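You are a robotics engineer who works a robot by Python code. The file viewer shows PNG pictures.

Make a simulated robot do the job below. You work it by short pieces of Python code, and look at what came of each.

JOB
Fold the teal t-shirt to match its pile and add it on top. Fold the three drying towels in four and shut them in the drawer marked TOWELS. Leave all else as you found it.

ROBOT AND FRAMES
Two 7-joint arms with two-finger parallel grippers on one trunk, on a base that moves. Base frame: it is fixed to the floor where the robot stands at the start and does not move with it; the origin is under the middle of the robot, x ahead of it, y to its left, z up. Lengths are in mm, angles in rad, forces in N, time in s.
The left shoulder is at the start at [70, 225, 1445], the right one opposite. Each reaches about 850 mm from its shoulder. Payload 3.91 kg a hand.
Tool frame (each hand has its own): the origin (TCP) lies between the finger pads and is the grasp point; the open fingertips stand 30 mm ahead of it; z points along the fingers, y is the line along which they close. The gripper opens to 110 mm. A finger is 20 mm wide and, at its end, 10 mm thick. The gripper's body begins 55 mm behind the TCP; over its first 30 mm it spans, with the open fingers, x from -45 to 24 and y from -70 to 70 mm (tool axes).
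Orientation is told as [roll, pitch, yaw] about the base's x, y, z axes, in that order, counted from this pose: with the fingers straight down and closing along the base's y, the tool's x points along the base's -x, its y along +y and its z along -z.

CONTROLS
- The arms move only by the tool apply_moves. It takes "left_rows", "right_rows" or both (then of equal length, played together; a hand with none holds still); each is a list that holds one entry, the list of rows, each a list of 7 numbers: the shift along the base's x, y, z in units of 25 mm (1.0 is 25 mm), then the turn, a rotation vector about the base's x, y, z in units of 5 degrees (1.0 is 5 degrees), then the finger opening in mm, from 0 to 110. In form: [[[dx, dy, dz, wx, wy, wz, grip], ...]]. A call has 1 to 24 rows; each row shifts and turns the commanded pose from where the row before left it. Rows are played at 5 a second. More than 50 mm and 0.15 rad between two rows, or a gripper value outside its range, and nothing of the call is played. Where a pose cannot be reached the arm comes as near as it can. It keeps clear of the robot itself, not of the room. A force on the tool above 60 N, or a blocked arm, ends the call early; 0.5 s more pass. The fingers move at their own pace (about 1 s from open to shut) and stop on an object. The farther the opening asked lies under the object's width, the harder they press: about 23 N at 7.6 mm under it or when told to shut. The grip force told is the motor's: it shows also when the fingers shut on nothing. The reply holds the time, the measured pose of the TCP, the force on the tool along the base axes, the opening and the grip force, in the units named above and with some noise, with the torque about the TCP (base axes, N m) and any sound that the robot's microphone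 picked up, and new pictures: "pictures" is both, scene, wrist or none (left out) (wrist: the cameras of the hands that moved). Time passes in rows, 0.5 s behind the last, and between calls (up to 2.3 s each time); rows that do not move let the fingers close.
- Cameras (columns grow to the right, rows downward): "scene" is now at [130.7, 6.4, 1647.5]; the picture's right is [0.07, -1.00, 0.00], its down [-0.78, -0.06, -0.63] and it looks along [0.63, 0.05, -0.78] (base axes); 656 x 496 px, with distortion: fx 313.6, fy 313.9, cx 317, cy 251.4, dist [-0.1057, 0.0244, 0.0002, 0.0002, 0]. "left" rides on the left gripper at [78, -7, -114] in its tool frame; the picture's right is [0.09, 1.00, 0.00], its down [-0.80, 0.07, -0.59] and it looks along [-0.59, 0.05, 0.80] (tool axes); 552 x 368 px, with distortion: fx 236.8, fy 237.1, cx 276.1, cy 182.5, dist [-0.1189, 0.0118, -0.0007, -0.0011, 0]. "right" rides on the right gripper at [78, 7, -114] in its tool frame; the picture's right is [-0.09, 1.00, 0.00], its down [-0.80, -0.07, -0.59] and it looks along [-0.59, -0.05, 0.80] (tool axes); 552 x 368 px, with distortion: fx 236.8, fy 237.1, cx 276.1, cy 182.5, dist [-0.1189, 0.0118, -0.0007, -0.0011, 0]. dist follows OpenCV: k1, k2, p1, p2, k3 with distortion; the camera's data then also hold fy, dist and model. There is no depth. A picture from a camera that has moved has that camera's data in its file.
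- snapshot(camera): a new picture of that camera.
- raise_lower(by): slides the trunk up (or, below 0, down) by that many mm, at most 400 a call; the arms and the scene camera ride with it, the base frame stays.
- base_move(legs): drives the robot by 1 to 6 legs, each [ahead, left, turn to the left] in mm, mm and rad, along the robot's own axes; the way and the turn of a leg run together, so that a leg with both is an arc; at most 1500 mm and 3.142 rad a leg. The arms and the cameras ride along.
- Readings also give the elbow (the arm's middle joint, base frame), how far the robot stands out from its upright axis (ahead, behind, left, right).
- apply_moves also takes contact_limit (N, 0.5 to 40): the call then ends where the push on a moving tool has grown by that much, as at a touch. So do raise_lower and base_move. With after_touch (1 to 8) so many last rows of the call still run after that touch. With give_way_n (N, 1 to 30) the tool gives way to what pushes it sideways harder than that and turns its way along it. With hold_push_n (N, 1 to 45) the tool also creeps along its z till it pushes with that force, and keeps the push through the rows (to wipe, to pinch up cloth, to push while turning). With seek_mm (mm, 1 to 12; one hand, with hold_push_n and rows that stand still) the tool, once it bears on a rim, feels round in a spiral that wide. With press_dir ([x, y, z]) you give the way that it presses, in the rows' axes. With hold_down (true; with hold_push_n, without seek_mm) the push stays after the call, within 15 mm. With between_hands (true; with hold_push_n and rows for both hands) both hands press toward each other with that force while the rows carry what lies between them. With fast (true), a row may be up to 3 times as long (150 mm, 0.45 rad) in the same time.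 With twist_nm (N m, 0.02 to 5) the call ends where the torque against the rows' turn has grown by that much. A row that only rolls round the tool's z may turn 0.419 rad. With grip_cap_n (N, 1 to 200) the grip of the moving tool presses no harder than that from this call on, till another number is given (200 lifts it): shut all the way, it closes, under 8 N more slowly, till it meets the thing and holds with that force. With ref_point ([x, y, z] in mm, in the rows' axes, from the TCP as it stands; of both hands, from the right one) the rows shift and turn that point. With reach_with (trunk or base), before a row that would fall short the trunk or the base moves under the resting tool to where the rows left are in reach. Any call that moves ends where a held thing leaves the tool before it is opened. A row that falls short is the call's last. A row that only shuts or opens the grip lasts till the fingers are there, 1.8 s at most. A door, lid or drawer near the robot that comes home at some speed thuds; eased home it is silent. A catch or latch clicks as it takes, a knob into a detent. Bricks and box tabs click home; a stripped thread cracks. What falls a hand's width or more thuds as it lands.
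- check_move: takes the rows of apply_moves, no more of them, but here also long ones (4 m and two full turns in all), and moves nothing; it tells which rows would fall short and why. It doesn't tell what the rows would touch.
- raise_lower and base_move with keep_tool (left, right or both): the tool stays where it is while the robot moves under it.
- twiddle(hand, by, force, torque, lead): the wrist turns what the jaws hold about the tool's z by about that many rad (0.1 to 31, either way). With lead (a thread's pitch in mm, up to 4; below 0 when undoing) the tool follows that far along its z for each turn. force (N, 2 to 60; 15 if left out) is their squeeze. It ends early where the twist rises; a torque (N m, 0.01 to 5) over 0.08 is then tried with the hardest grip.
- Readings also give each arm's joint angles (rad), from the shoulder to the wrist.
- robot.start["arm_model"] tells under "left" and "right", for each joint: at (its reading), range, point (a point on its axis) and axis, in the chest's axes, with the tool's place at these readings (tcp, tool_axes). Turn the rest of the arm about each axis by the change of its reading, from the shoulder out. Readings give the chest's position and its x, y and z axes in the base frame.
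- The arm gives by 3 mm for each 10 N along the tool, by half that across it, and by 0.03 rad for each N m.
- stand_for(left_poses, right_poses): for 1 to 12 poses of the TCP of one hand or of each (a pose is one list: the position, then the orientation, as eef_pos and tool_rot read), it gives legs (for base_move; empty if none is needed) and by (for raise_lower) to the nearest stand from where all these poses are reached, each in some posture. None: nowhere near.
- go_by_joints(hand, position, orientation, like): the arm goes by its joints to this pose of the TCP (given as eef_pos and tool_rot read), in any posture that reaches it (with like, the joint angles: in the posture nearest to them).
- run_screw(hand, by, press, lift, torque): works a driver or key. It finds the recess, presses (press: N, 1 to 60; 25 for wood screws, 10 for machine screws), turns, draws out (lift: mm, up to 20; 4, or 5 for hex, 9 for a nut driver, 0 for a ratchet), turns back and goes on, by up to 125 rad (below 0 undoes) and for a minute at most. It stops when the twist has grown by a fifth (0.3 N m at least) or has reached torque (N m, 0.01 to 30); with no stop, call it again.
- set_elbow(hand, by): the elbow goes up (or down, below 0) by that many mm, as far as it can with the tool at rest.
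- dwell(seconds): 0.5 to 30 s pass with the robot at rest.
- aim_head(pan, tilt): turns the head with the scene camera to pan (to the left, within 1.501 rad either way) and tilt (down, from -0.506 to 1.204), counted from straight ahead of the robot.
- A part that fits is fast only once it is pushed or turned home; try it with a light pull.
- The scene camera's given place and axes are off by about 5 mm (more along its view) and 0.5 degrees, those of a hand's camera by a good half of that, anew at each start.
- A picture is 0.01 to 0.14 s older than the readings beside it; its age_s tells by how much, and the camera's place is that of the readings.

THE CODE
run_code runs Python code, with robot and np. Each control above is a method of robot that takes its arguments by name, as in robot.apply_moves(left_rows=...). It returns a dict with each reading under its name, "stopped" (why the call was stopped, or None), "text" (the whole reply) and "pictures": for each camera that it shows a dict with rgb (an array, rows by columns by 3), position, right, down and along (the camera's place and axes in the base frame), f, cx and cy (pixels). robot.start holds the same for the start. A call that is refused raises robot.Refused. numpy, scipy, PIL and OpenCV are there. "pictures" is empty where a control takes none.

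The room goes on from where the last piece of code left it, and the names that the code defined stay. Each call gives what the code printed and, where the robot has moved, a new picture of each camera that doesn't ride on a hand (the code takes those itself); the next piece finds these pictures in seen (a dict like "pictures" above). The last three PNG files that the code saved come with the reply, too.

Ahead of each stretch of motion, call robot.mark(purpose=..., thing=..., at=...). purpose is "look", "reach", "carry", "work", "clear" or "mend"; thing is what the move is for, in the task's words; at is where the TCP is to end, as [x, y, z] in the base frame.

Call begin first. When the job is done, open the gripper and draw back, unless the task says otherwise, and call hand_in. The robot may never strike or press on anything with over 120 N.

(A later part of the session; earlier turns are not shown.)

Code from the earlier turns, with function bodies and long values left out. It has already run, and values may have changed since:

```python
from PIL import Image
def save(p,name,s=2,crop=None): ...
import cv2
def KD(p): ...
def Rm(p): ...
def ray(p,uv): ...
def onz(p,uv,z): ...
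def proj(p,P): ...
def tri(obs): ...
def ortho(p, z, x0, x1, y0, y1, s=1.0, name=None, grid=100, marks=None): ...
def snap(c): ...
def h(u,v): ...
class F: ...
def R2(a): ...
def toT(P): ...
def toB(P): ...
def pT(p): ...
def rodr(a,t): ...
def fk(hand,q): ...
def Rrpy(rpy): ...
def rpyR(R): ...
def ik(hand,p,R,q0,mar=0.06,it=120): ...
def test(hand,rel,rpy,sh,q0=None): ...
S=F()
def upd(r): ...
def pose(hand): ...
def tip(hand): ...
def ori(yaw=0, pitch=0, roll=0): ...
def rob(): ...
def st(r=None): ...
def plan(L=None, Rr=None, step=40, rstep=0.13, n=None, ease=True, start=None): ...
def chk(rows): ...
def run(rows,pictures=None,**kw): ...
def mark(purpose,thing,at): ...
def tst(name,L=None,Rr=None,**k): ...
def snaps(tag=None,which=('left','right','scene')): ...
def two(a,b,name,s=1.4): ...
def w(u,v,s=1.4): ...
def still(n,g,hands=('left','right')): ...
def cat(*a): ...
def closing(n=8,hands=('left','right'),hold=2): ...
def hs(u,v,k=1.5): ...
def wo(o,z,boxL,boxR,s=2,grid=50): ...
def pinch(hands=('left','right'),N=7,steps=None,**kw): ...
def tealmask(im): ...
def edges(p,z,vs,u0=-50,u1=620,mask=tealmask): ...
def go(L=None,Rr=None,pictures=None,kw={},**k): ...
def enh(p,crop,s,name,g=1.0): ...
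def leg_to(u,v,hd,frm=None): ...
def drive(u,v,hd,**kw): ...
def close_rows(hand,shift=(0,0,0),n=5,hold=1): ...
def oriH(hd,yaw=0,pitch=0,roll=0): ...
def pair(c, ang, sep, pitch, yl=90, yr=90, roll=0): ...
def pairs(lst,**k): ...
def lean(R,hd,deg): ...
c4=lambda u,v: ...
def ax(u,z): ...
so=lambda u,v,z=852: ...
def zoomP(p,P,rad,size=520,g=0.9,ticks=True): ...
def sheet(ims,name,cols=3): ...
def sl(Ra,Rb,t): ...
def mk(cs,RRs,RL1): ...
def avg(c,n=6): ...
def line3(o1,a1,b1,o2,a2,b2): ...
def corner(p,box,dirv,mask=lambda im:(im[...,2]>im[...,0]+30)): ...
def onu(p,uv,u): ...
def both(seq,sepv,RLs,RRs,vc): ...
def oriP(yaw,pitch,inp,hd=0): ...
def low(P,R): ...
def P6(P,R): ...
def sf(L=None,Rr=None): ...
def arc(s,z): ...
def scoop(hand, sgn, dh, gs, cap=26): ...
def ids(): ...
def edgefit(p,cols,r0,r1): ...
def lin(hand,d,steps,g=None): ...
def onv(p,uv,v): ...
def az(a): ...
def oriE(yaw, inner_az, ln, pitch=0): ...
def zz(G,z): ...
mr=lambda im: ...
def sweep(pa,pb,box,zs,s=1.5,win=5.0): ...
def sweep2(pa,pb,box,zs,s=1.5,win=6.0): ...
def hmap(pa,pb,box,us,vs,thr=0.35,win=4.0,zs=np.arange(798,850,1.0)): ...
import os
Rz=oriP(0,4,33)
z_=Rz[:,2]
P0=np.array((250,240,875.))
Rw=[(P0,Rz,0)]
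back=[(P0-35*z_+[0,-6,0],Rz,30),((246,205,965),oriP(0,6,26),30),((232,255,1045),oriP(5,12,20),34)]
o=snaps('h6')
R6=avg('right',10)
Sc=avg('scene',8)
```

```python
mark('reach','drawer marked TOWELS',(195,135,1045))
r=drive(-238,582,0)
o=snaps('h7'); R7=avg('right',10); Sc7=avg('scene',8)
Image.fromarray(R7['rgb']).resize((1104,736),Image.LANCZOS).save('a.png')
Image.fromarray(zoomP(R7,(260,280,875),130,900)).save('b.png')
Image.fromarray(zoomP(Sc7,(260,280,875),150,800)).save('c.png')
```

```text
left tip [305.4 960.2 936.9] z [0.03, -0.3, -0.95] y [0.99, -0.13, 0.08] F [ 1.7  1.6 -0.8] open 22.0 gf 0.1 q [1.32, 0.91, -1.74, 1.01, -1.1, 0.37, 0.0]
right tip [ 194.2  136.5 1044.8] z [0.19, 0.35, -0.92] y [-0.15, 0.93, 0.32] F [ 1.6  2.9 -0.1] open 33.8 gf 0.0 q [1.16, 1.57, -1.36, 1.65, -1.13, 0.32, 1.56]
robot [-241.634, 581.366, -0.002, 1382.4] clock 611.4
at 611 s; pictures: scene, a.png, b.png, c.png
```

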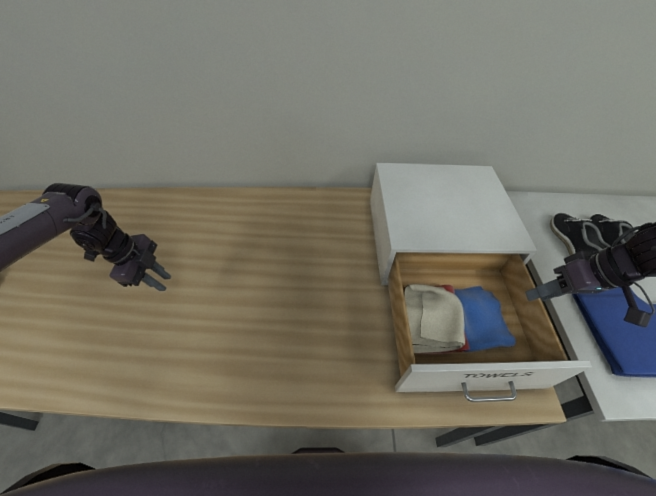

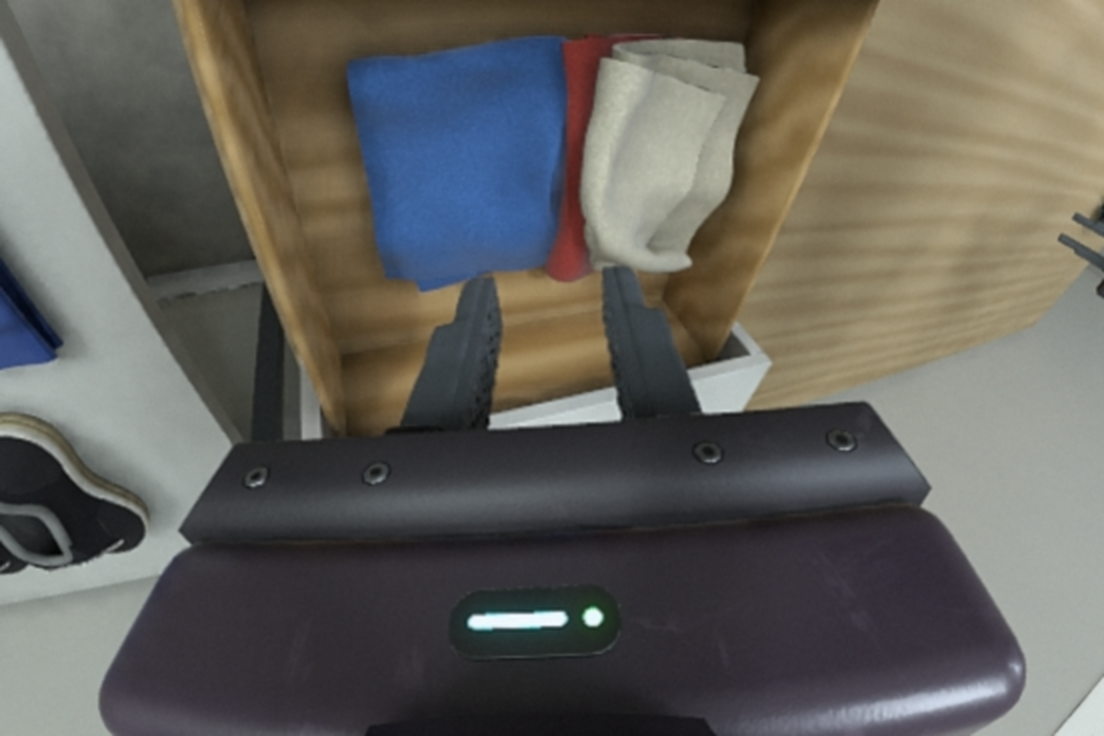

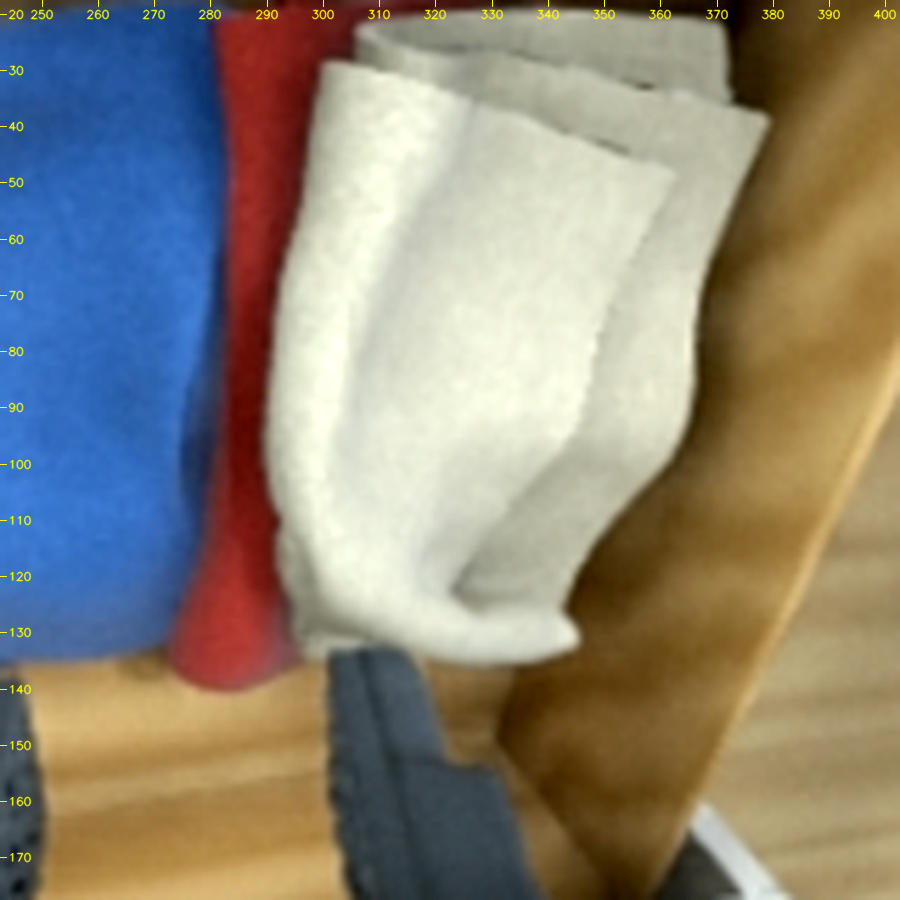

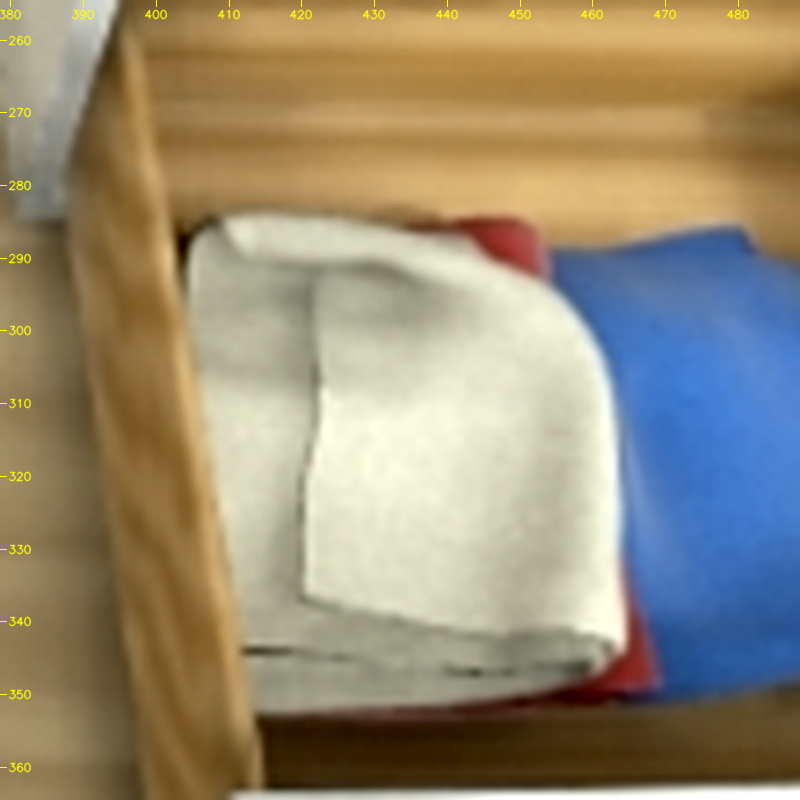

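```python
def hmap2(pa,pb,box,us,vs,zs,thr=0.3,win=5.0,s=1.0,lo=1.2,hi=4.0):
    C=[]
    for z in zs:
        ims=[]
        for p in(pa,pb):
            g=np.log(ortho(p,z,*box,s).astype(np.float32).mean(2)+5)*100; g=cv2.GaussianBlur(g,(0,0),lo*s)-cv2.GaussianBlur(g,(0,0),hi*s); ims.append(np.clip(g,-2.5,2.5))
        a,b=ims; f=lambda x:cv2.GaussianBlur(x,(0,0),win*s)
        C.append(f(a*b)/np.sqrt(f(a*a)*f(b*b)+1e-6))
    C=np.array(C); H=np.array(zs)[C.argmax(0)]; Q=C.max(0)
    print('    ',' '.join('%4d'%v for v in vs))
    for u in us:
        print('%4d'%u,' '.join(('%4d'%(H[int((box[1]-u)*s),int((box[3]-v)*s)]-800) if Q[int((box[1]-u)*s),int((box[3]-v)*s)]>thr else '   .') for v in vs))
hmap2(R6,R7,(140,370,80,390),range(340,165,-10),list(range(370,100,-12)),np.arange(825,925,1.0),lo=0.9,hi=2.6,win=7)
print('fin',tri([(R6,(286,121.5)),(R7,(345.5,130.5))]))
print('outer near',tri([(R6,(289.5,19)),(R7,(362.5,48.5))]))
print('inner near',tri([(R6,(313.7,6)),(R7,(379.5,38.5))]))
print('crease near',tri([(R7,(300,28.5)),(Sc7,(464,343))]))
```

```text
370  358  346  334  322  310  298  286  274  262  250  238  226  214  202  190  178  166  154  142  130  118  106
 340   64   70   74   48   59   64   72   63    .    .   58   58   61   67   62   67   70    .    .    .   25   25   27
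 330  119   54   56   79   78   77   79   82   76    .    .   25   67   72   81   80   79    .    .    .   32    .   27
 320  120   55   56   55   83   83   84   89   81    .    .   27   71   82   92    .    .    .    .    .    .    .   57
 310  120   56   56   56   56   58   93   96   88   87    .   76   76    .  102    .    .    .    .    .    .    .   98
 300  120   58   57   58   59   59   59  105  106   91   85    .   80   78   57   56   54   52   51   49   45   42   42
 290  120   62   60   61   63   63   62  119  110  107   99    .   80   77   57   56   53   53   50   49   44   42   42
 280  120   66   64   64   67   66   66   71  110  115  104  107   81    .   58   55   53   51   49   47   44   41   41
 270  120   71   68   69   71   69   69   72  111  116  122  107  110  111   59   56   44   47   48   47   45   40   36
 260  119   71   71   71   74   73   71   72   74   79  102  106  108   87   59   59   43   43   44   43   42   38   35
 250  119   71   69   70   73   73   70   70   72   76   83  100   84   87   59   60   41   42   43   42   40   38   36
 240  120   63   65   68   68   68   66   67   69   74   84   97   82   82   59   61   41   40   42   41   40   38   36
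 230  120   60   60   63   64   64   64   63   65    .    .   94   79   82   59    .   40   40   41   41   40   39   37
 220  120   55   58   63   63   61   61   62   65    .   83   90   77   80   58  124   40   40   40   42   40   40   39
 210  120   54   59   63   63   61   61   62   65    .   85   88   73   81   57   42   41   40   40   42   42   42    .
 200   54   54   59   63   63   63   62   63   66   74   86   88   70   58   55   43   41   41   41   44   45   46   48
 190   54   54   59   25   63   63   63   65   69   76   85   69   69   57   54   43   41   41   44   48   48   49   49
 180  120   55   57   52   57   70   87   93   90   69   84   67   67   98  122   43    .   44   25   50   50   50   49
 170  121   56   75   52   56    .    .    .    .  104    .    .    .  100    .    .    .    .    .   25   51   80   78
fin (array([327.5, 338.9, 878.6]), [array([ 0.1, -0.6]), array([-0.1,  0.5])])
outer near (array([190.9, 336.1, 863. ]), [array([ 0.3, -0.8]), array([-0.3,  0.6])])
inner near (array([177.9, 370.9, 853.8]), [array([ 0.1, -0.2]), array([-0.1,  0.2])])
crease near (array([166.4, 226.7, 875.7]), [array([0.5, 4.5]), array([0.6, 2.1])])
at 611 s; pictures: none, as the robot has not moved
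```

```python
Rq=oriP(90,10,10)
mark('mend','cream towel',(286,252,940))
Rw=[((245,190,1000),oriP(50,12,16),30),((284,246,945),Rq,26)]
tst('pat',None,Rw+[((290,258,908),Rq,26),((297,240,870),Rq,26)])
r=go(None,Rw)
o=snaps('h8'); st(); R8=avg('right',8)
Image.fromarray(R8['rgb']).resize((1104,736),Image.LANCZOS).save('a.png')
ortho(R8,880,130,400,170,400,3,'b.png',20)
print(R8['position'])
```

```text
pat 15 every row is in reach
left tip [305.6 962.2 936. ] z [0.03, -0.31, -0.95] y [0.99, -0.13, 0.08] F [1.7 1.2 0.1] open 22.0 gf 0.0 q [1.32, 0.92, -1.74, 1.02, -1.1, 0.36, 0.0]
right tip [285.1 246.7 945.2] z [0.17, 0.17, -0.97] y [-0.99, -0.01, -0.17] F [ 0.7  1.5 -0.3] open 27.7 gf 0.1 q [1.19, 1.09, -1.53, 1.48, -1.03, -0.05, 0.33]
robot [-241.605, 581.564, -0.002, 1382.2] clock 615.1
  > right joints allow a turn about the tool's z of: [2.793, -3.491]
[ 256.7  145.  1069.4]
at 615 s; pictures: scene, a.png, b.png
```

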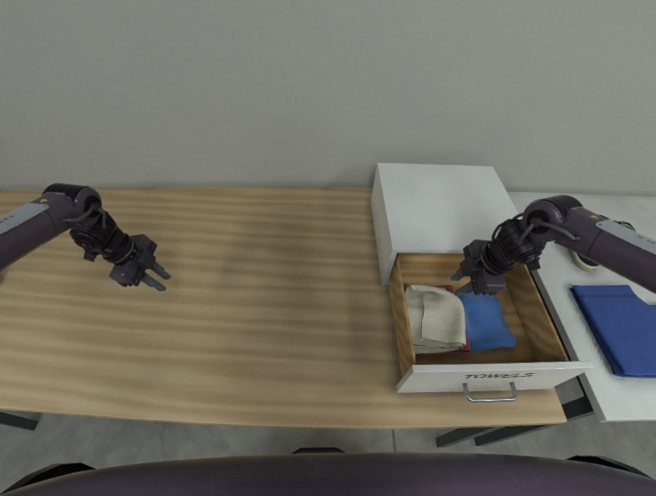

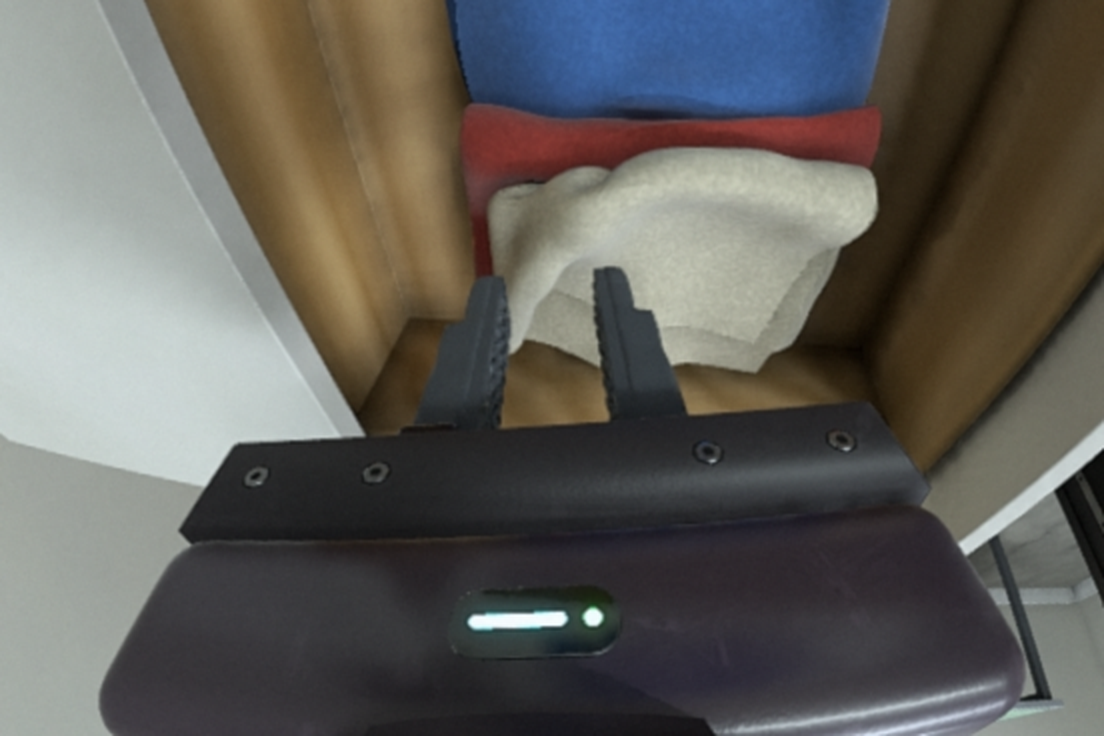

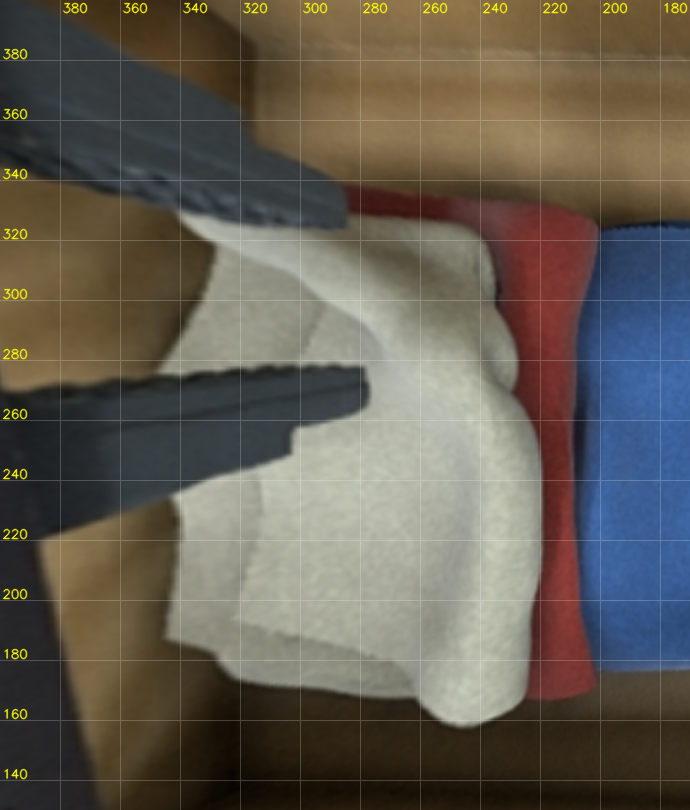

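```python
Image.fromarray(enh(R8,(225,50,450,200),5.5,None)).save('a.png')
hmap2(R7,R8,(140,370,180,390),range(340,165,-8),list(range(360,195,-8)),np.arange(835,925,1.0),lo=0.9,hi=2.6,win=5)
```

```text
360  352  344  336  328  320  312  304  296  288  280  272  264  256  248  240  232  224  216  208  200
 340   71    .   35   35   74   75   77   61   35   35   56   57   58    .    .   49   99   58   98   97   97
 332   38  107  107   35   86   90   77   80   82   55   35   59   61   64   68   39  101  102  103  105  104
 324   52   53   76   75   72   71   92   94   93   87   91   35    .   45   69   60   43  102  104  107  110
 316   47   66   70   77   77   76   77   94   92   91   92  119   95   52   58   67   67   68   67  109  111
 308   47   52   71   74   81   77   79   83   89   93   94   96   98   97   82   73   77   71   68   69  113
 300   50   55    .    .   52   55   81   84   87   92   94   95  100  101  103   78   80   81   83   40   57
 292   54   58   60   59    .   54   56   35    .   52   94   95   98  103   43   45   82   84   91   46   56
 284   60   64   60   63    .   75   57   60   38  121  124   67    .  103  106   54  100   87   52   55   57
 276    .    .   64    .   43    .    .   61    .  110  110   67    .   91   88   98  100   97   97   65   55
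 268   51  120  122  124  124    .    .   44   50    .    .  124  124   36  101  104  103   87   89  113  120
 260    .    .  122  124    .  121   57   57   51  101   55   55   35   49   54  103  104   87   89  115   52
 252    .    .    .    .    .    .   61  100  101  104  107  109   76   51   63   45   73   82   90   43   55
 244    .    .    .    .    .    .   67   69   68   68   69  109   47   51   77   55   76   78   97   43   55
 236   37   98    .   35    .   74   77   85   93   97   68   69   51   63   75   79   77   77   97   52   56
 228   64   65   69   60   67   75   85   86   62   63   64   66   67   68   75   75   63   77   54   55   58
 220   63   65   70   77   63   64   64   61   61   62   63   64   66   72   77   85   63   68   56   56   61
 212   64   66   75   80   83   63   63   61   61   61   63   64   65   71   83   89   70   70   63   53   51
 204   64   69   77   82   90   96  103   63   63   63   63   65   68   74   83   89   89   70   67   63   75
 196   55   67   75   82   90   66   67   63   63   64   65   67   71   77   79   88   70   70   69   72   79
 188   55   83   87   65   66   67   67   66   66   65   66   84   76   82   87   88   65   70   48   69   69
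 180   55   56   91   42   42   68   67   66   66   65   66   84    .   56   87   88   63   61   48   47   69
 172   55   55  102   43   42   42   71   68   65   65   87   85   83   42   87   87   63   60   56   53   70
at 615 s; pictures: a.png
```

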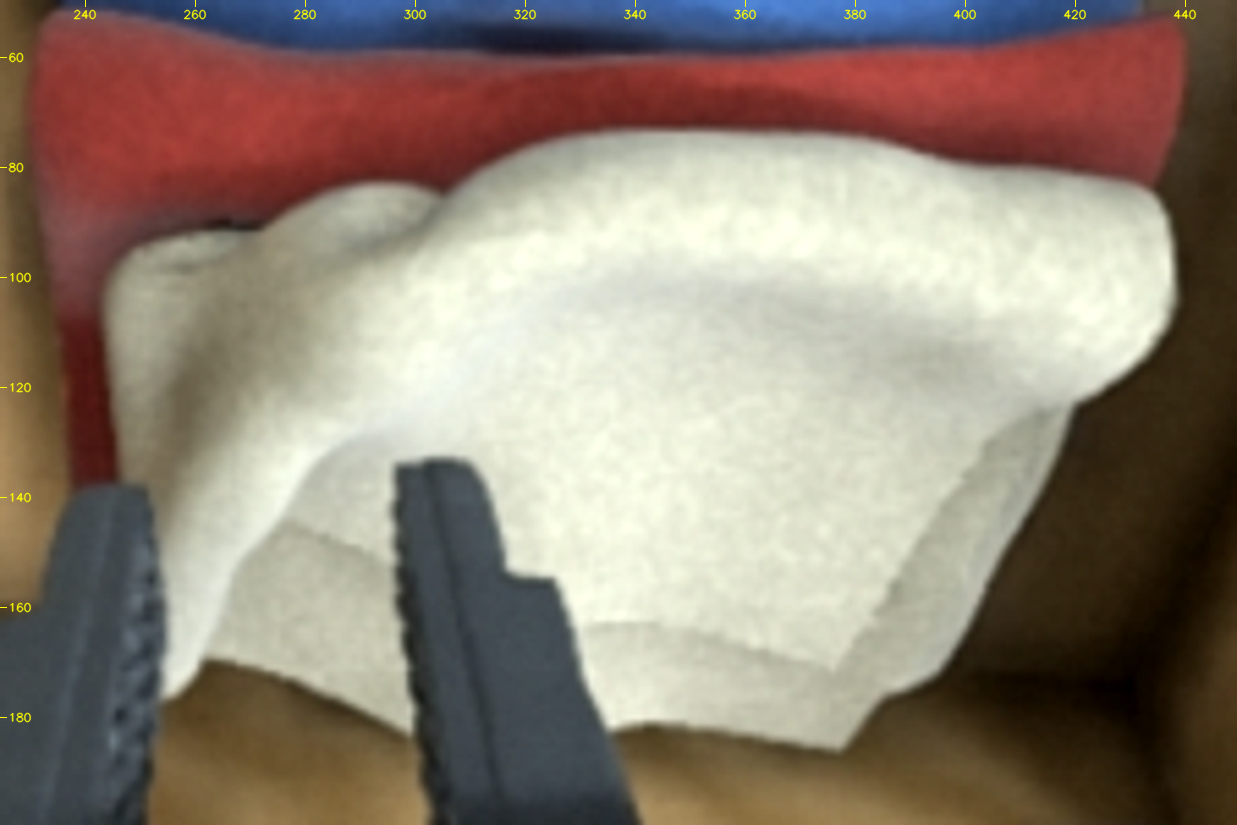

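```python
print('box edge',[onz(R8,(u/2,v/2),963).round() for u,v in[(120,0),(200,200),(330,437)]])
print('left wall foot',[onz(R8,(u/2,v/2),820).round() for u,v in[(410,318),(860,347)]])
print('left rim',[onz(R7,(u/2,v/2),922).round() for u,v in[(875,10),(790,190),(730,330)]])
Rs=oriP(5,22,10)
Rw=[((272,290,925),oriP(40,18,10),16),((284,319,893),Rs,16),((297,326,871),Rs,16),((322,337,867),Rs,16),((349,345,863),Rs,16)]
rows=tst('smooth',None,Rw+[((346,343,895),Rs,16),((290,290,950),Rs,16)],step=25)
C_,Rm=S.path['right']
def body(C_,Rm):
    pts=np.array([[x,y,z] for x in(-45,24) for y in(-70,70) for z in(-55,-85)],float)
    return np.array([c+pts@R.T for c,R in zip(C_,Rm)])
B=body(C_,Rm).reshape(-1,3)
print('max u',B[:,0].max(),'min z left of 360',B[B[:,1]>360][:,2].min(),'min z',B[:,2].min())
```

```text
box edge [array([377., 142., 963.]), array([385., 196., 963.]), array([396., 319., 963.])]
left wall foot [array([425., 370., 820.]), array([ 99., 377., 820.])]
left rim [array([113., 384., 922.]), array([236., 372., 922.]), array([381., 374., 922.])]
smooth 21 every row is in reach
max u 368.1318043250618 min z left of 360 940.7709212058168 min z 922.8870408133135
at 615 s; pictures: scene
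```

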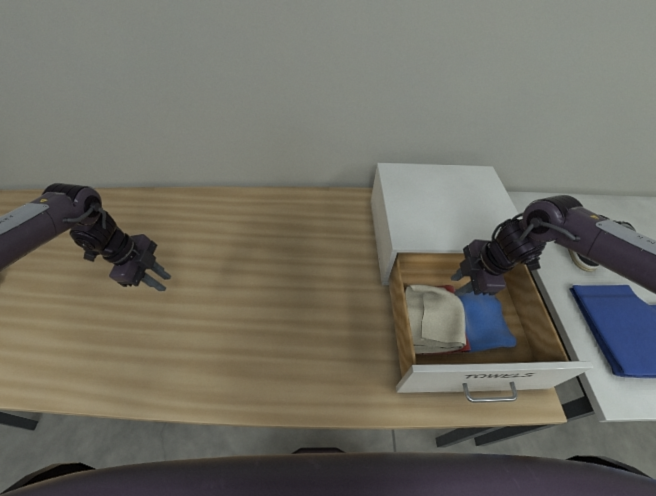

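```python
mark('mend','cream towel',(349,345,863))
r=go(None,[((272,290,925),oriP(40,18,10),16),((284,319,895),Rs,16),((294,324,877),Rs,16)],step=28)
o=snaps('h9'); st(); R9=avg('right',5)
Image.fromarray(R9['rgb']).resize((1104,736),Image.LANCZOS).save('a.png')
Image.fromarray(zoomP(o['scene'],(290,300,885),170,800)).save('b.png')
```

```text
left tip [305.5 962.6 935.9] z [0.03, -0.31, -0.95] y [0.99, -0.13, 0.08] F [1.5 1.2 0.1] open 22.0 gf 0.0 q [1.32, 0.92, -1.74, 1.01, -1.1, 0.36, 0.0]
right tip [293.4 324.3 877.2] z [0.37, 0.17, -0.91] y [-0.14, 0.98, 0.13] F [1.7 1.  0.3] open 16.0 gf 0.2 q [0.83, 0.99, -1.36, 1.56, -0.67, -0.35, 1.74]
robot [-241.605, 581.564, -0.002, 1382.5] clock 618.4
  > right joints allow a turn about the tool's z of: [1.396, -5.236]
Traceback (most recent call last):
  File "code244", line 6, in <module>
    Image.fromarray(zoomP(o['scene'],(290,300,885),170,800)).save('b.png')
                    ~~~~~^^^^^^^^^^^^^^^^^^^^^^^^^^^^^^^^^^
  File "code87", line 4, in zoomP
    uv=proj(p,P); d=np.linalg.norm(np.array(P)-p['position']); rr=int(rad*p['f']/d)
  File "code3", line 17, in proj
    c=(P.reshape(-1,3)-np.array(p['position']))@Rm(p).T
                                                ~~^^^
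TypeError: 'numpy.ndarray' object is not callable
at 618 s; pictures: scene, a.png
```

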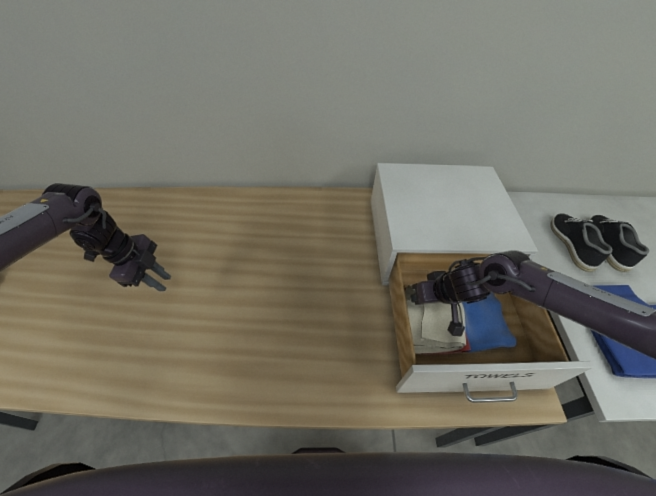

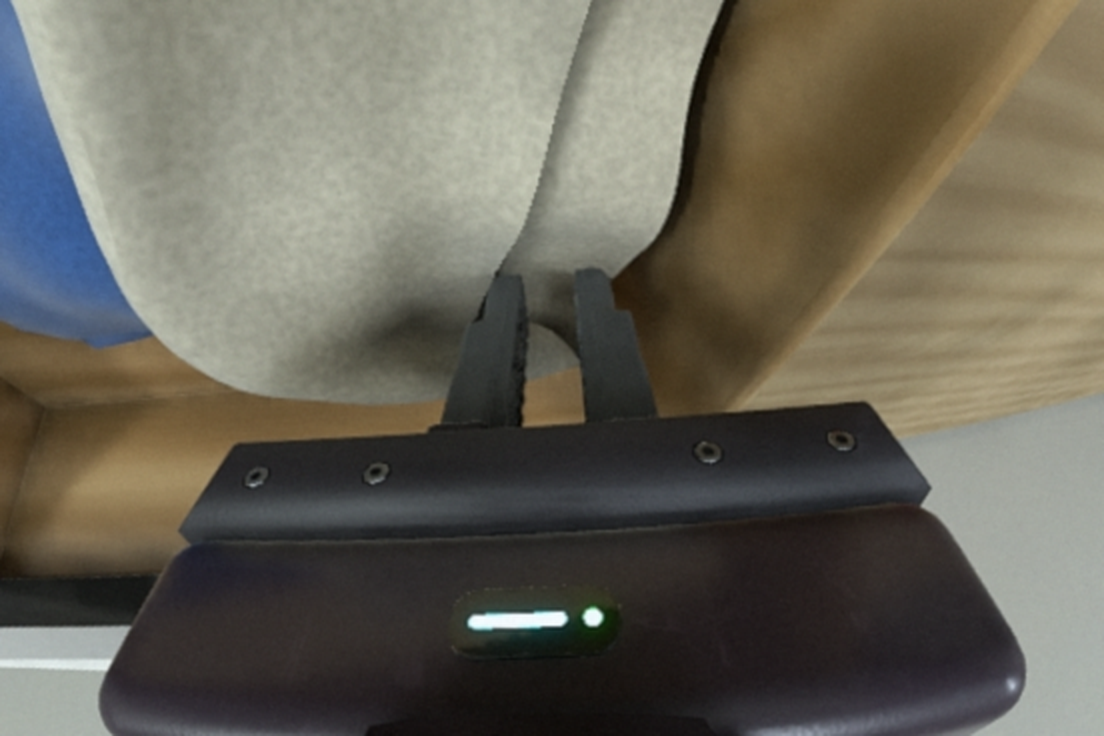

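```python
def Rm(p): return np.array([p['right'],p['down'],p['along']],float)
print(proj(R9,tip('right')))
r=go(None,[((302,326,869),Rs,16),((325,336,867),Rs,16),((349,343,863),Rs,16)],step=14)
o=snaps('h10'); st(); R10=avg('right',5)
Image.fromarray(R10['rgb']).resize((1104,736),Image.LANCZOS).save('a.png')
Image.fromarray(zoomP(o['scene'],(290,300,885),170,800)).save('b.png')
```

```text
[276.4 150.9]
left tip [305.4 962.7 935.9] z [0.03, -0.31, -0.95] y [0.99, -0.13, 0.08] F [1.8 1.4 0.2] open 22.0 gf 0.1 q [1.32, 0.92, -1.74, 1.02, -1.1, 0.36, 0.0]
right tip [349.3 343.  862.8] z [0.37, 0.17, -0.91] y [-0.14, 0.98, 0.12] F [ 0.   1.6 -0.2] open 16.0 gf 0.1 q [0.91, 0.8, -1.39, 1.3, -0.7, -0.29, 1.7]
robot [-241.605, 581.564, -0.002, 1382.6] clock 620.1
  > right joints allow a turn about the tool's z of: [3.316, -5.236]
at 620 s; pictures: scene, a.png, b.png
```

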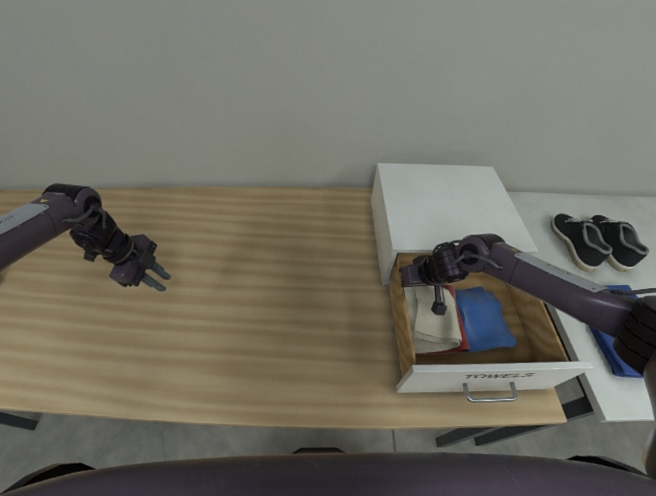

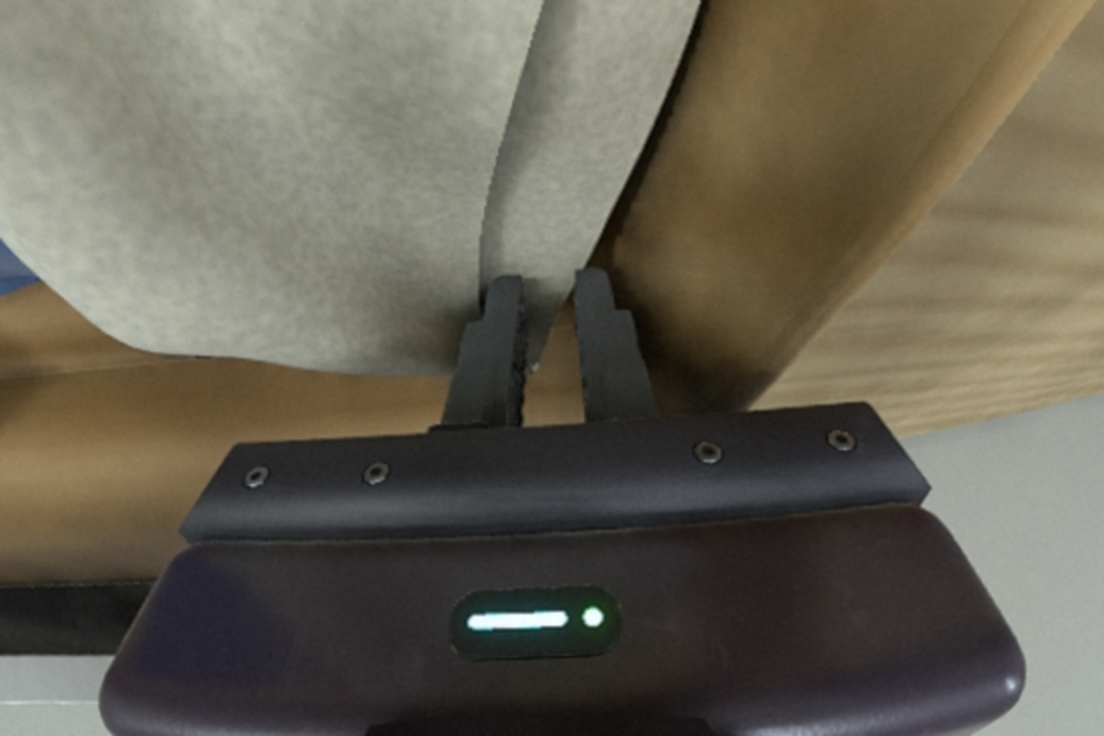

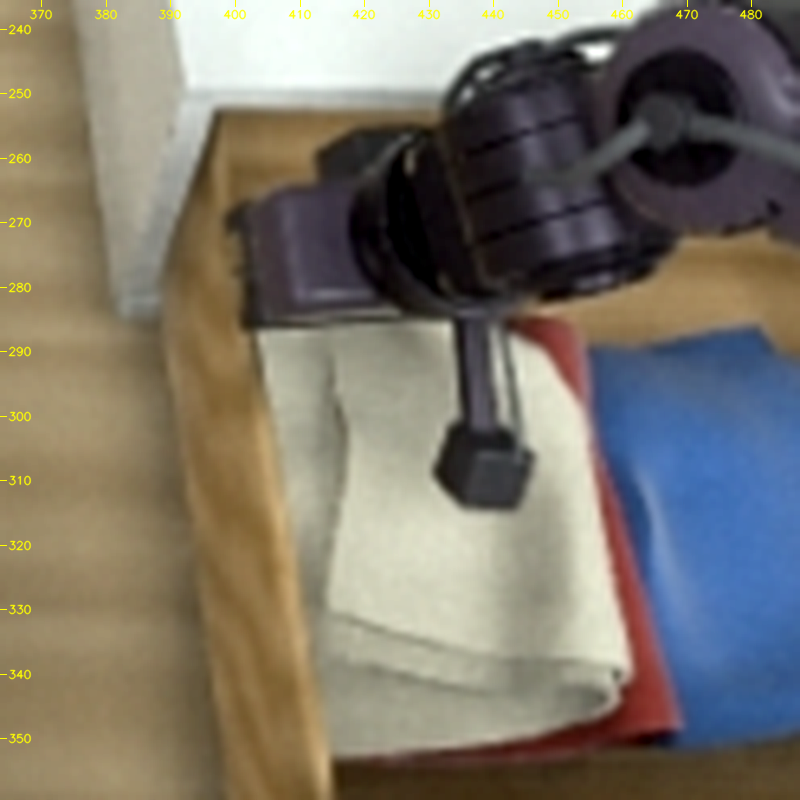

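```python
r=go(None,[((349,341,853),Rs,16)],step=10)
mark('clear','cream towel',(235,265,1010))
r=go(None,[((346,340,892),Rs,16),((295,300,955),oriP(5,20,12),16),((235,262,1010),oriP(5,18,14),16)],step=32)
o=snaps('h11'); st(); R11=avg('right',8); Sc11=avg('scene',6)
Image.fromarray(R11['rgb']).resize((1104,736),Image.LANCZOS).save('a.png')
Image.fromarray(zoomP(Sc11,(260,280,875),150,800)).save('b.png')
ortho(R11,870,130,400,170,400,3,'c.png',20);
```

```text
left tip [305.7 962.1 935.8] z [0.03, -0.31, -0.95] y [0.99, -0.13, 0.08] F [0.9 2.5 0.4] open 22.0 gf 0.2 q [1.32, 0.91, -1.74, 1.01, -1.1, 0.37, 0.0]
right tip [ 235.5  261.4 1009.9] z [0.3, 0.24, -0.92] y [-0.15, 0.97, 0.2] F [ 1.4  4.3 -0.9] open 16.0 gf 0.0 q [0.93, 1.39, -1.2, 1.9, -0.97, -0.09, 1.87]
robot [-241.605, 581.564, -0.002, 1382.6] clock 623.4
  > right joints allow a turn about the tool's z of: [1.047, -4.887]
at 623 s; pictures: scene, a.png, b.png, c.png
```

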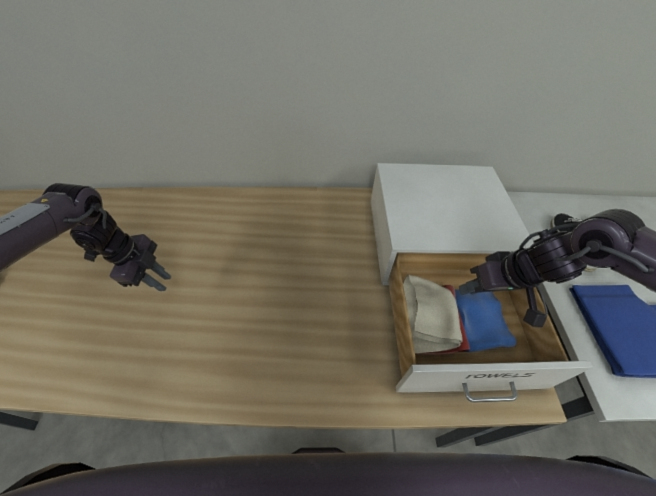

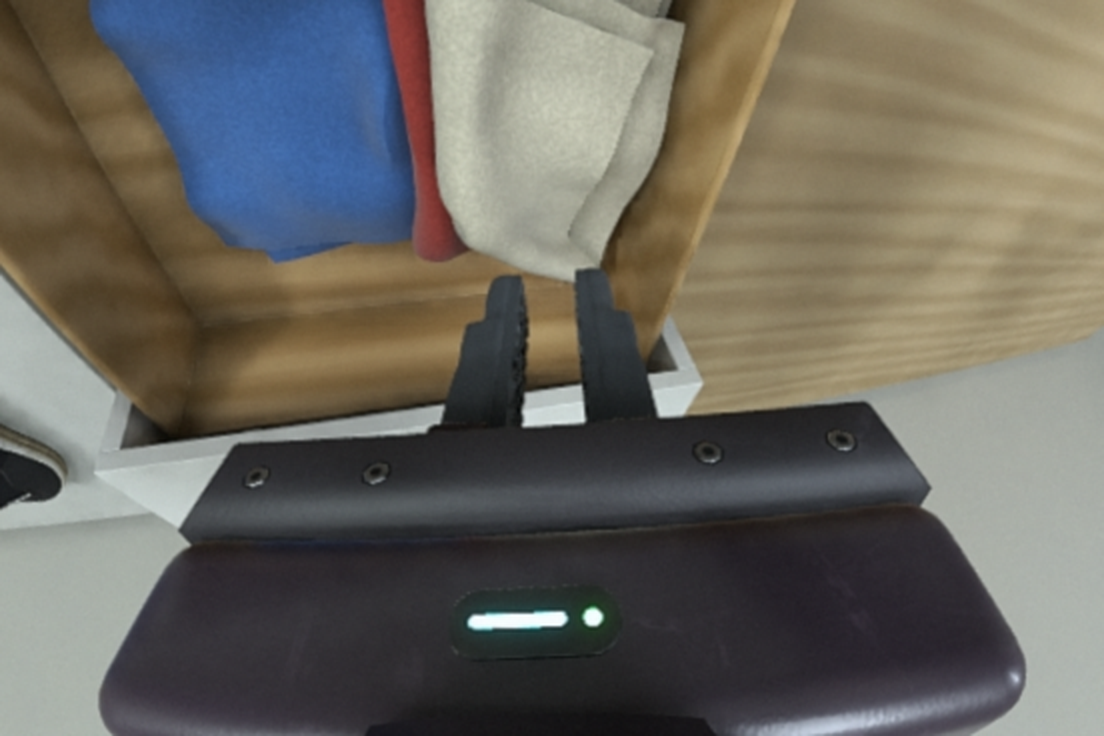

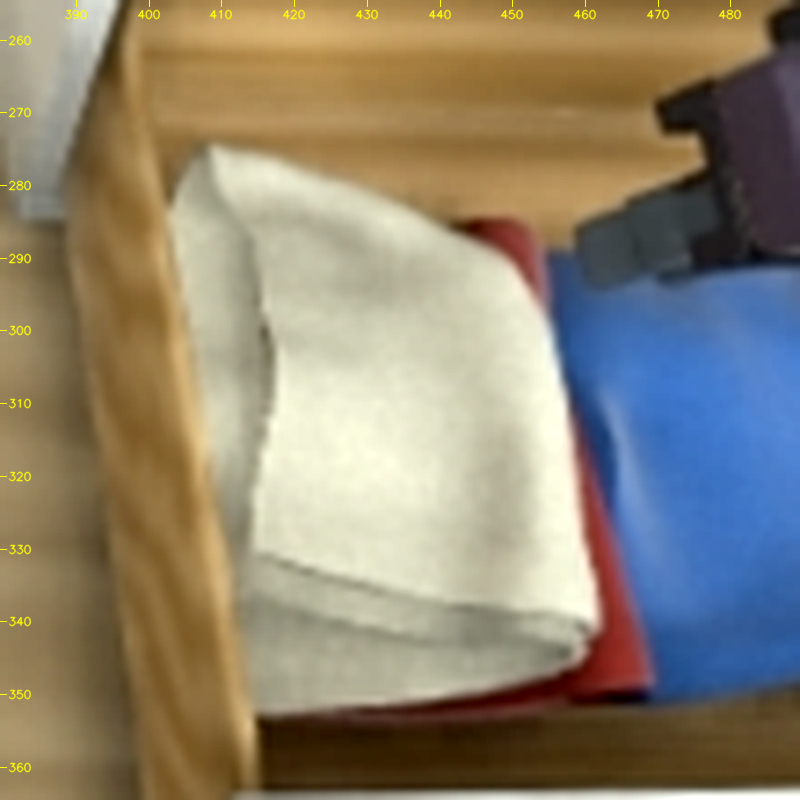

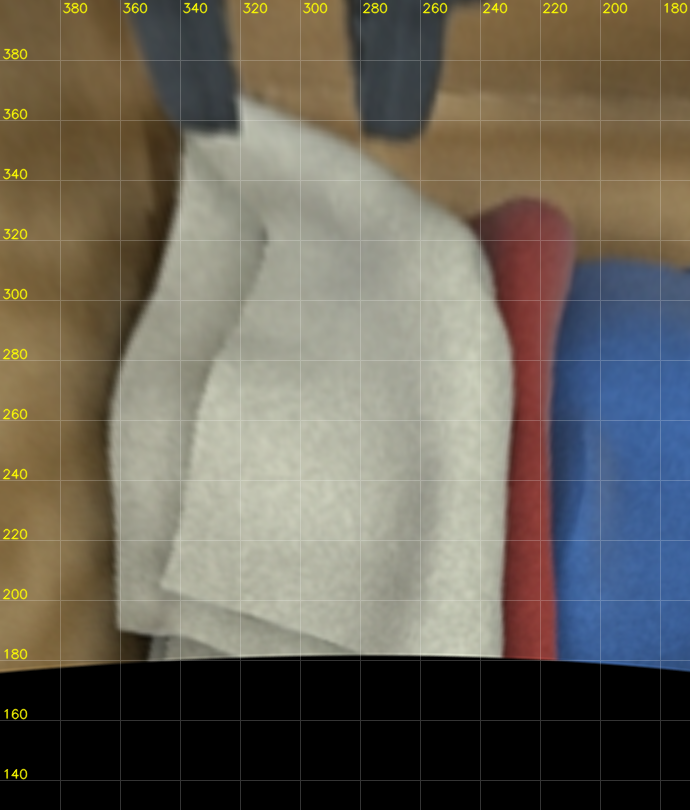

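```python
Rv=oriP(90,0,15)
mark('mend','cream towel',(248,330,915))
r=go(None,[((240,295,965),oriP(50,8,15),30),((246,326,918),Rv,40)])
o=snaps('h12'); st(); R12=avg('right',8)
Image.fromarray(R12['rgb']).resize((1104,736),Image.LANCZOS).save('a.png')
ortho(R12,860,130,400,170,400,3,'b.png',20);
hmap2(R11,R12,(140,390,190,390),range(372,165,-8),list(range(368,220,-8)),np.arange(835,910,1.0),lo=0.8,hi=2.4,win=5)
```

```text
left tip [305.5 962.6 936.1] z [0.03, -0.31, -0.95] y [0.99, -0.13, 0.08] F [ 0.3  1.9 -0.1] open 22.0 gf 0.2 q [1.32, 0.92, -1.74, 1.02, -1.1, 0.36, 0.0]
right tip [245.2 325.7 918.1] z [-0.0, 0.26, -0.97] y [-1.0, -0.0, 0.0] F [ 1.2 -0.6  0. ] open 41.0 gf 0.1 q [1.1, 0.95, -1.48, 1.47, -1.13, -0.0, 0.46]
robot [-241.605, 581.564, -0.002, 1382.6] clock 626.5
  > right joints allow a turn about the tool's z of: [2.618, -3.665]
      368  360  352  344  336  328  320  312  304  296  288  280  272  264  256  248  240  232  224
 372   44   48   62   64  101    .    .   82    .    .    .    .    .    .    .    .   35    .    .
 364   46   48   84   65  103    .    .   71   73    .    .    .    .    .    .   40   40    .    .
 356   47   51   53   61   59   49   69   73   75   78    .    .    .   61   55   47   46    .    .
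 348   49   53   55   61   62   49   51   76   77   79   82   83   66   65   60   62   91    .    .
 340   49   53   57   61   65    .   54    .   81   81   83   84   66   65   63   64   96   35    .
 332   50   53   57   60   65    .   56   58   77   86   83   84    .    .   64   66  103   43    .
 324   54   56   59   61   66    .   61   61    .   79   79   86   87   88    .   68  109   54    .
 316   81   59   60   64   68   58   68   71    .   75   77  101   90   89   89   63   63   63   60
 308   80   71   65   67   71   67   71   75    .    .   64   81   75    .   91   94   70   72   71
 300    .   69   74   73   76   69   73   78   83    .    .   83   83   95   97   96   81   82   80
 292   41   57   75   76   80   75   77   81   85    .    .   89   91   97   98   98   91   91   89
 284   43    .    .    .   75   78   85   90   92   66   68   70  101  100   98   99  100  100   98
 276   74   73  100    .   77   82   92   99   98   69   70   72  101   87   98   99  109  109  106
 268   70   71   74   79   79   83   88   97  107  109   71   73   75   85   95   98  109    .    .
 260   70   70   71   77   81   84   88   71   70   70   71   72   74   86   95   97    .    .    .
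 252   66   66   72   77   81   83   84   72   70   70   70   71   73   89   89   95    .    .    .
 244   63   63   64   76   77   80   69   69   69   68   68   69   72   74   88   91    .    .    .
 236   62   62   64   70   75   78   68   67   67   67   67   68   70   74   88   91    .    .    .
 228   61   61   66   71   73   77   65   65   65   65   65   66   69   73   90   89    .    .    .
 220   58   58   66   69   74   65   64   63   63   63   64   66   69   72   88   92    .    .    .
 212    .    .    .   66   66   65   63   63   63   63   64   65   69   72   88  108    .    .    .
 204   51   53   65   66   66   65   64   64   63   63   64   66   70   89   86  109    .    .    .
 196   51   52   41   64   64   64   64   64   64   64   64   66   70   83   85  109    .    .    .
 188  107  109   47   51   35   39   82   82   81   81   96   95    .   83   85    .    .    .    .
 180   75   80   47   49   53   57   60   90   91   91   92   93   94   94   94   95    .    .    .
 172    .   76    .    .    .   85   87   90   90   91   92   93   93   92   94    .    .    .    .
at 627 s; pictures: scene, a.png, b.png
```

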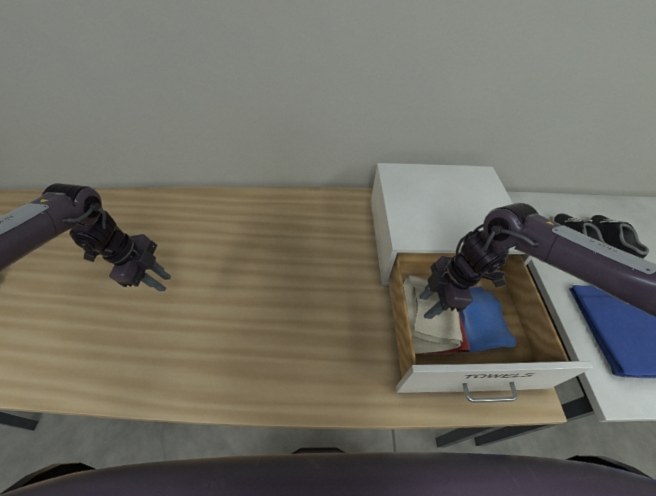

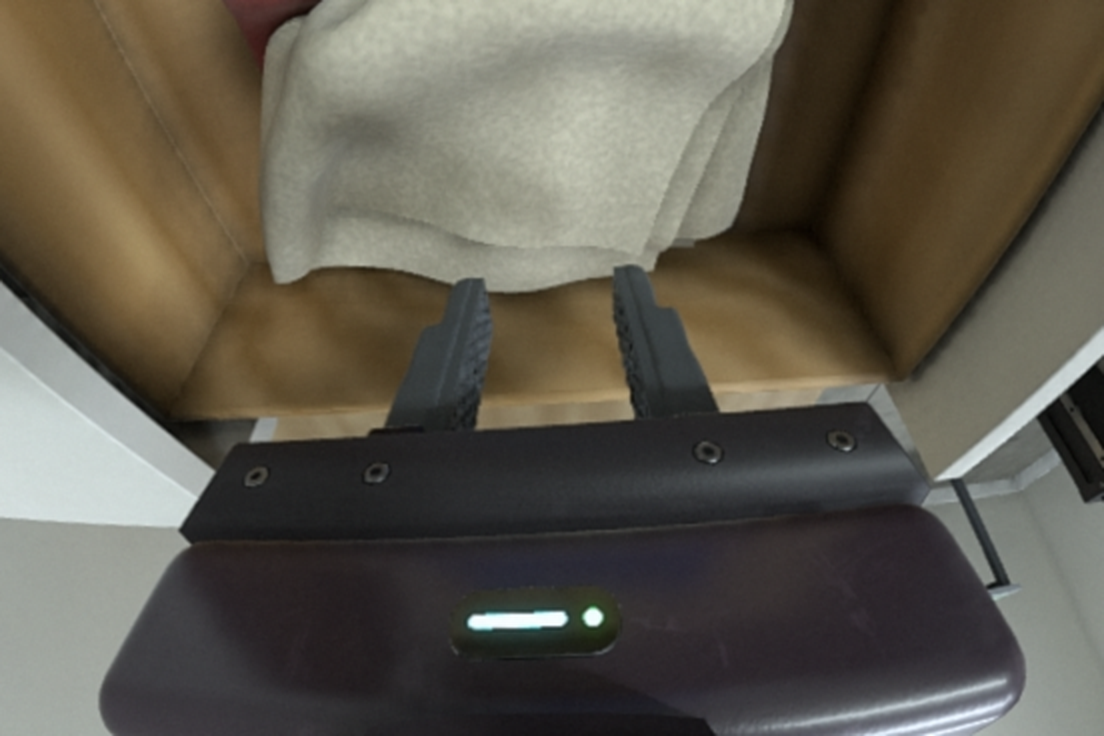

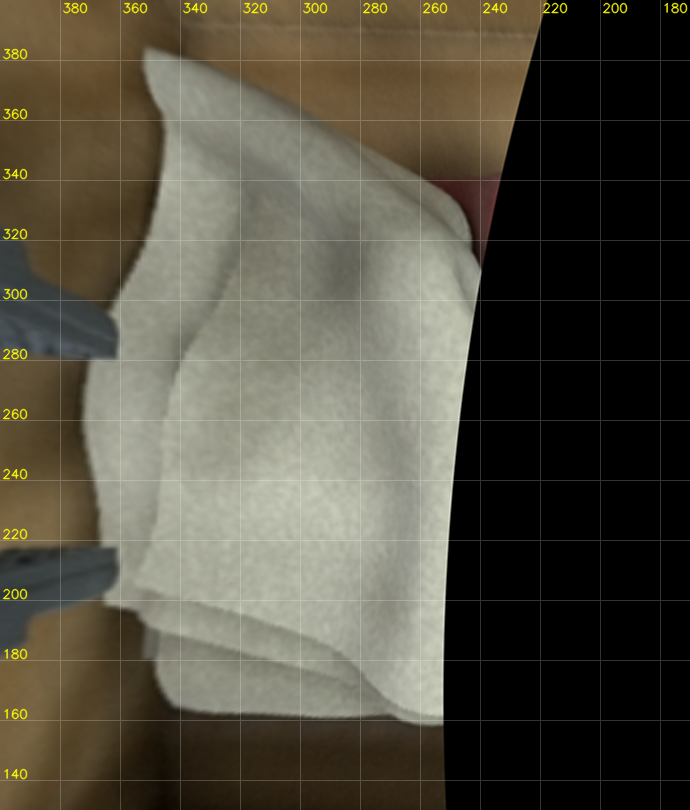

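```python
print('front panel top inner edge',onz(R12,(935/2,478/2),961).round(),onz(R12,(1100/2,330/2),961).round())
Rv=oriP(90,0,4)
mark('mend','cream towel',(204,332,852))
r=go(None,[((204,331,884),Rv,45)],step=25)
o=snaps('h13'); st(); R13=avg('right',10)
Image.fromarray(R13['rgb']).resize((1104,736),Image.LANCZOS).save('a.png')
hmap2(R12,R13,(140,300,240,390),range(260,152,-5),list(range(368,275,-6)),np.arange(830,900,1.0),lo=0.7,hi=2.0,win=3.5)
```

```text
front panel top inner edge [ 82. 407. 961.] [ 79. 310. 961.]
left tip [305.5 962.4 935.8] z [0.03, -0.31, -0.95] y [0.99, -0.13, 0.08] F [0.2 1.7 0.1] open 22.0 gf 0.2 q [1.32, 0.92, -1.74, 1.01, -1.1, 0.37, 0.0]
right tip [204.2 331.  883.8] z [-0.0, 0.07, -1.0] y [-1.0, -0.0, 0.0] F [ 1.8  1.  -0.5] open 44.8 gf 0.1 q [1.05, 0.92, -1.54, 1.6, -1.14, -0.26, 0.6]
robot [-241.605, 581.564, -0.002, 1382.6] clock 627.9
  > right joints allow a turn about the tool's z of: [2.443, -3.84]
      368  362  356  350  344  338  332  326  320  314  308  302  296  290  284  278
 260    .    .   31   99   69   69   77   79   79   78   77   76   76   75   76   78
 255   32   30   31   33   99   72   77   79   78   76   76   76   75   75   76   77
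 250    .   84   30    .   99    .   79   79   76   76   76   75   75   75   75   76
 245    .   83    .    .    .    .    .   46   74   74   74   74   74   74   74   75
 240    .    .    .    .    .    .    .   67   71   73   74   72   72   72   73   73
 235   56   61    .    .    .    .    .   67   70   71   72   71   71   72   72   72
 230   56   61   47   53   63   67    .   68   69   69   69   69   70   70   70   71
 225   56   61   55   59   63   67   68   68   68   68   67   67   67   68   69   70
 220   55   50   56   60   67   69   67   67   68   67   66   67   67   67   68   69
 215   38   51   54   60   67   68   67   67   67   67   66   67   67   67   68   70
 210   76   51   54   65   69   70   68   67   67   67   66   67   67   67   69   70
 205    .   91    .   67   69   70   69   68   68   68   67   67   67   68   69   71
 200   55   56   59   62   67   69   67   68   68   68   68   68   68   68   69   71
 195   55   56   59   62   65   68   66   66   67   67   68   68   68   68   69   71
 190   51   55   62   92   98   65   64   64   64   66   67   67   67   68   69   71
 185   45   51   86   92   99   65   64   64   62   62   63   64   66   67   69   72
 180   42   49   82   89    .    .   60   61   62   62   62   63   63   65   67   71
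 175   62   73   66    .    .    .    .   58   59   60   61   62   62   63   65    .
 170    .   56    .    .   82    .   52   54   55   57   57   59   60   62   64   64
 165   81   86    .    .   81   52   50   52   52   53   54   54   55   58   60   58
 160   52   56   39   44   47   49   49   50   50   50   51   52   54   54   57   57
 155   81   52   56   44   46   46   49   49   49   50   51   52   52   54   54   55
at 628 s; pictures: scene, a.png
```

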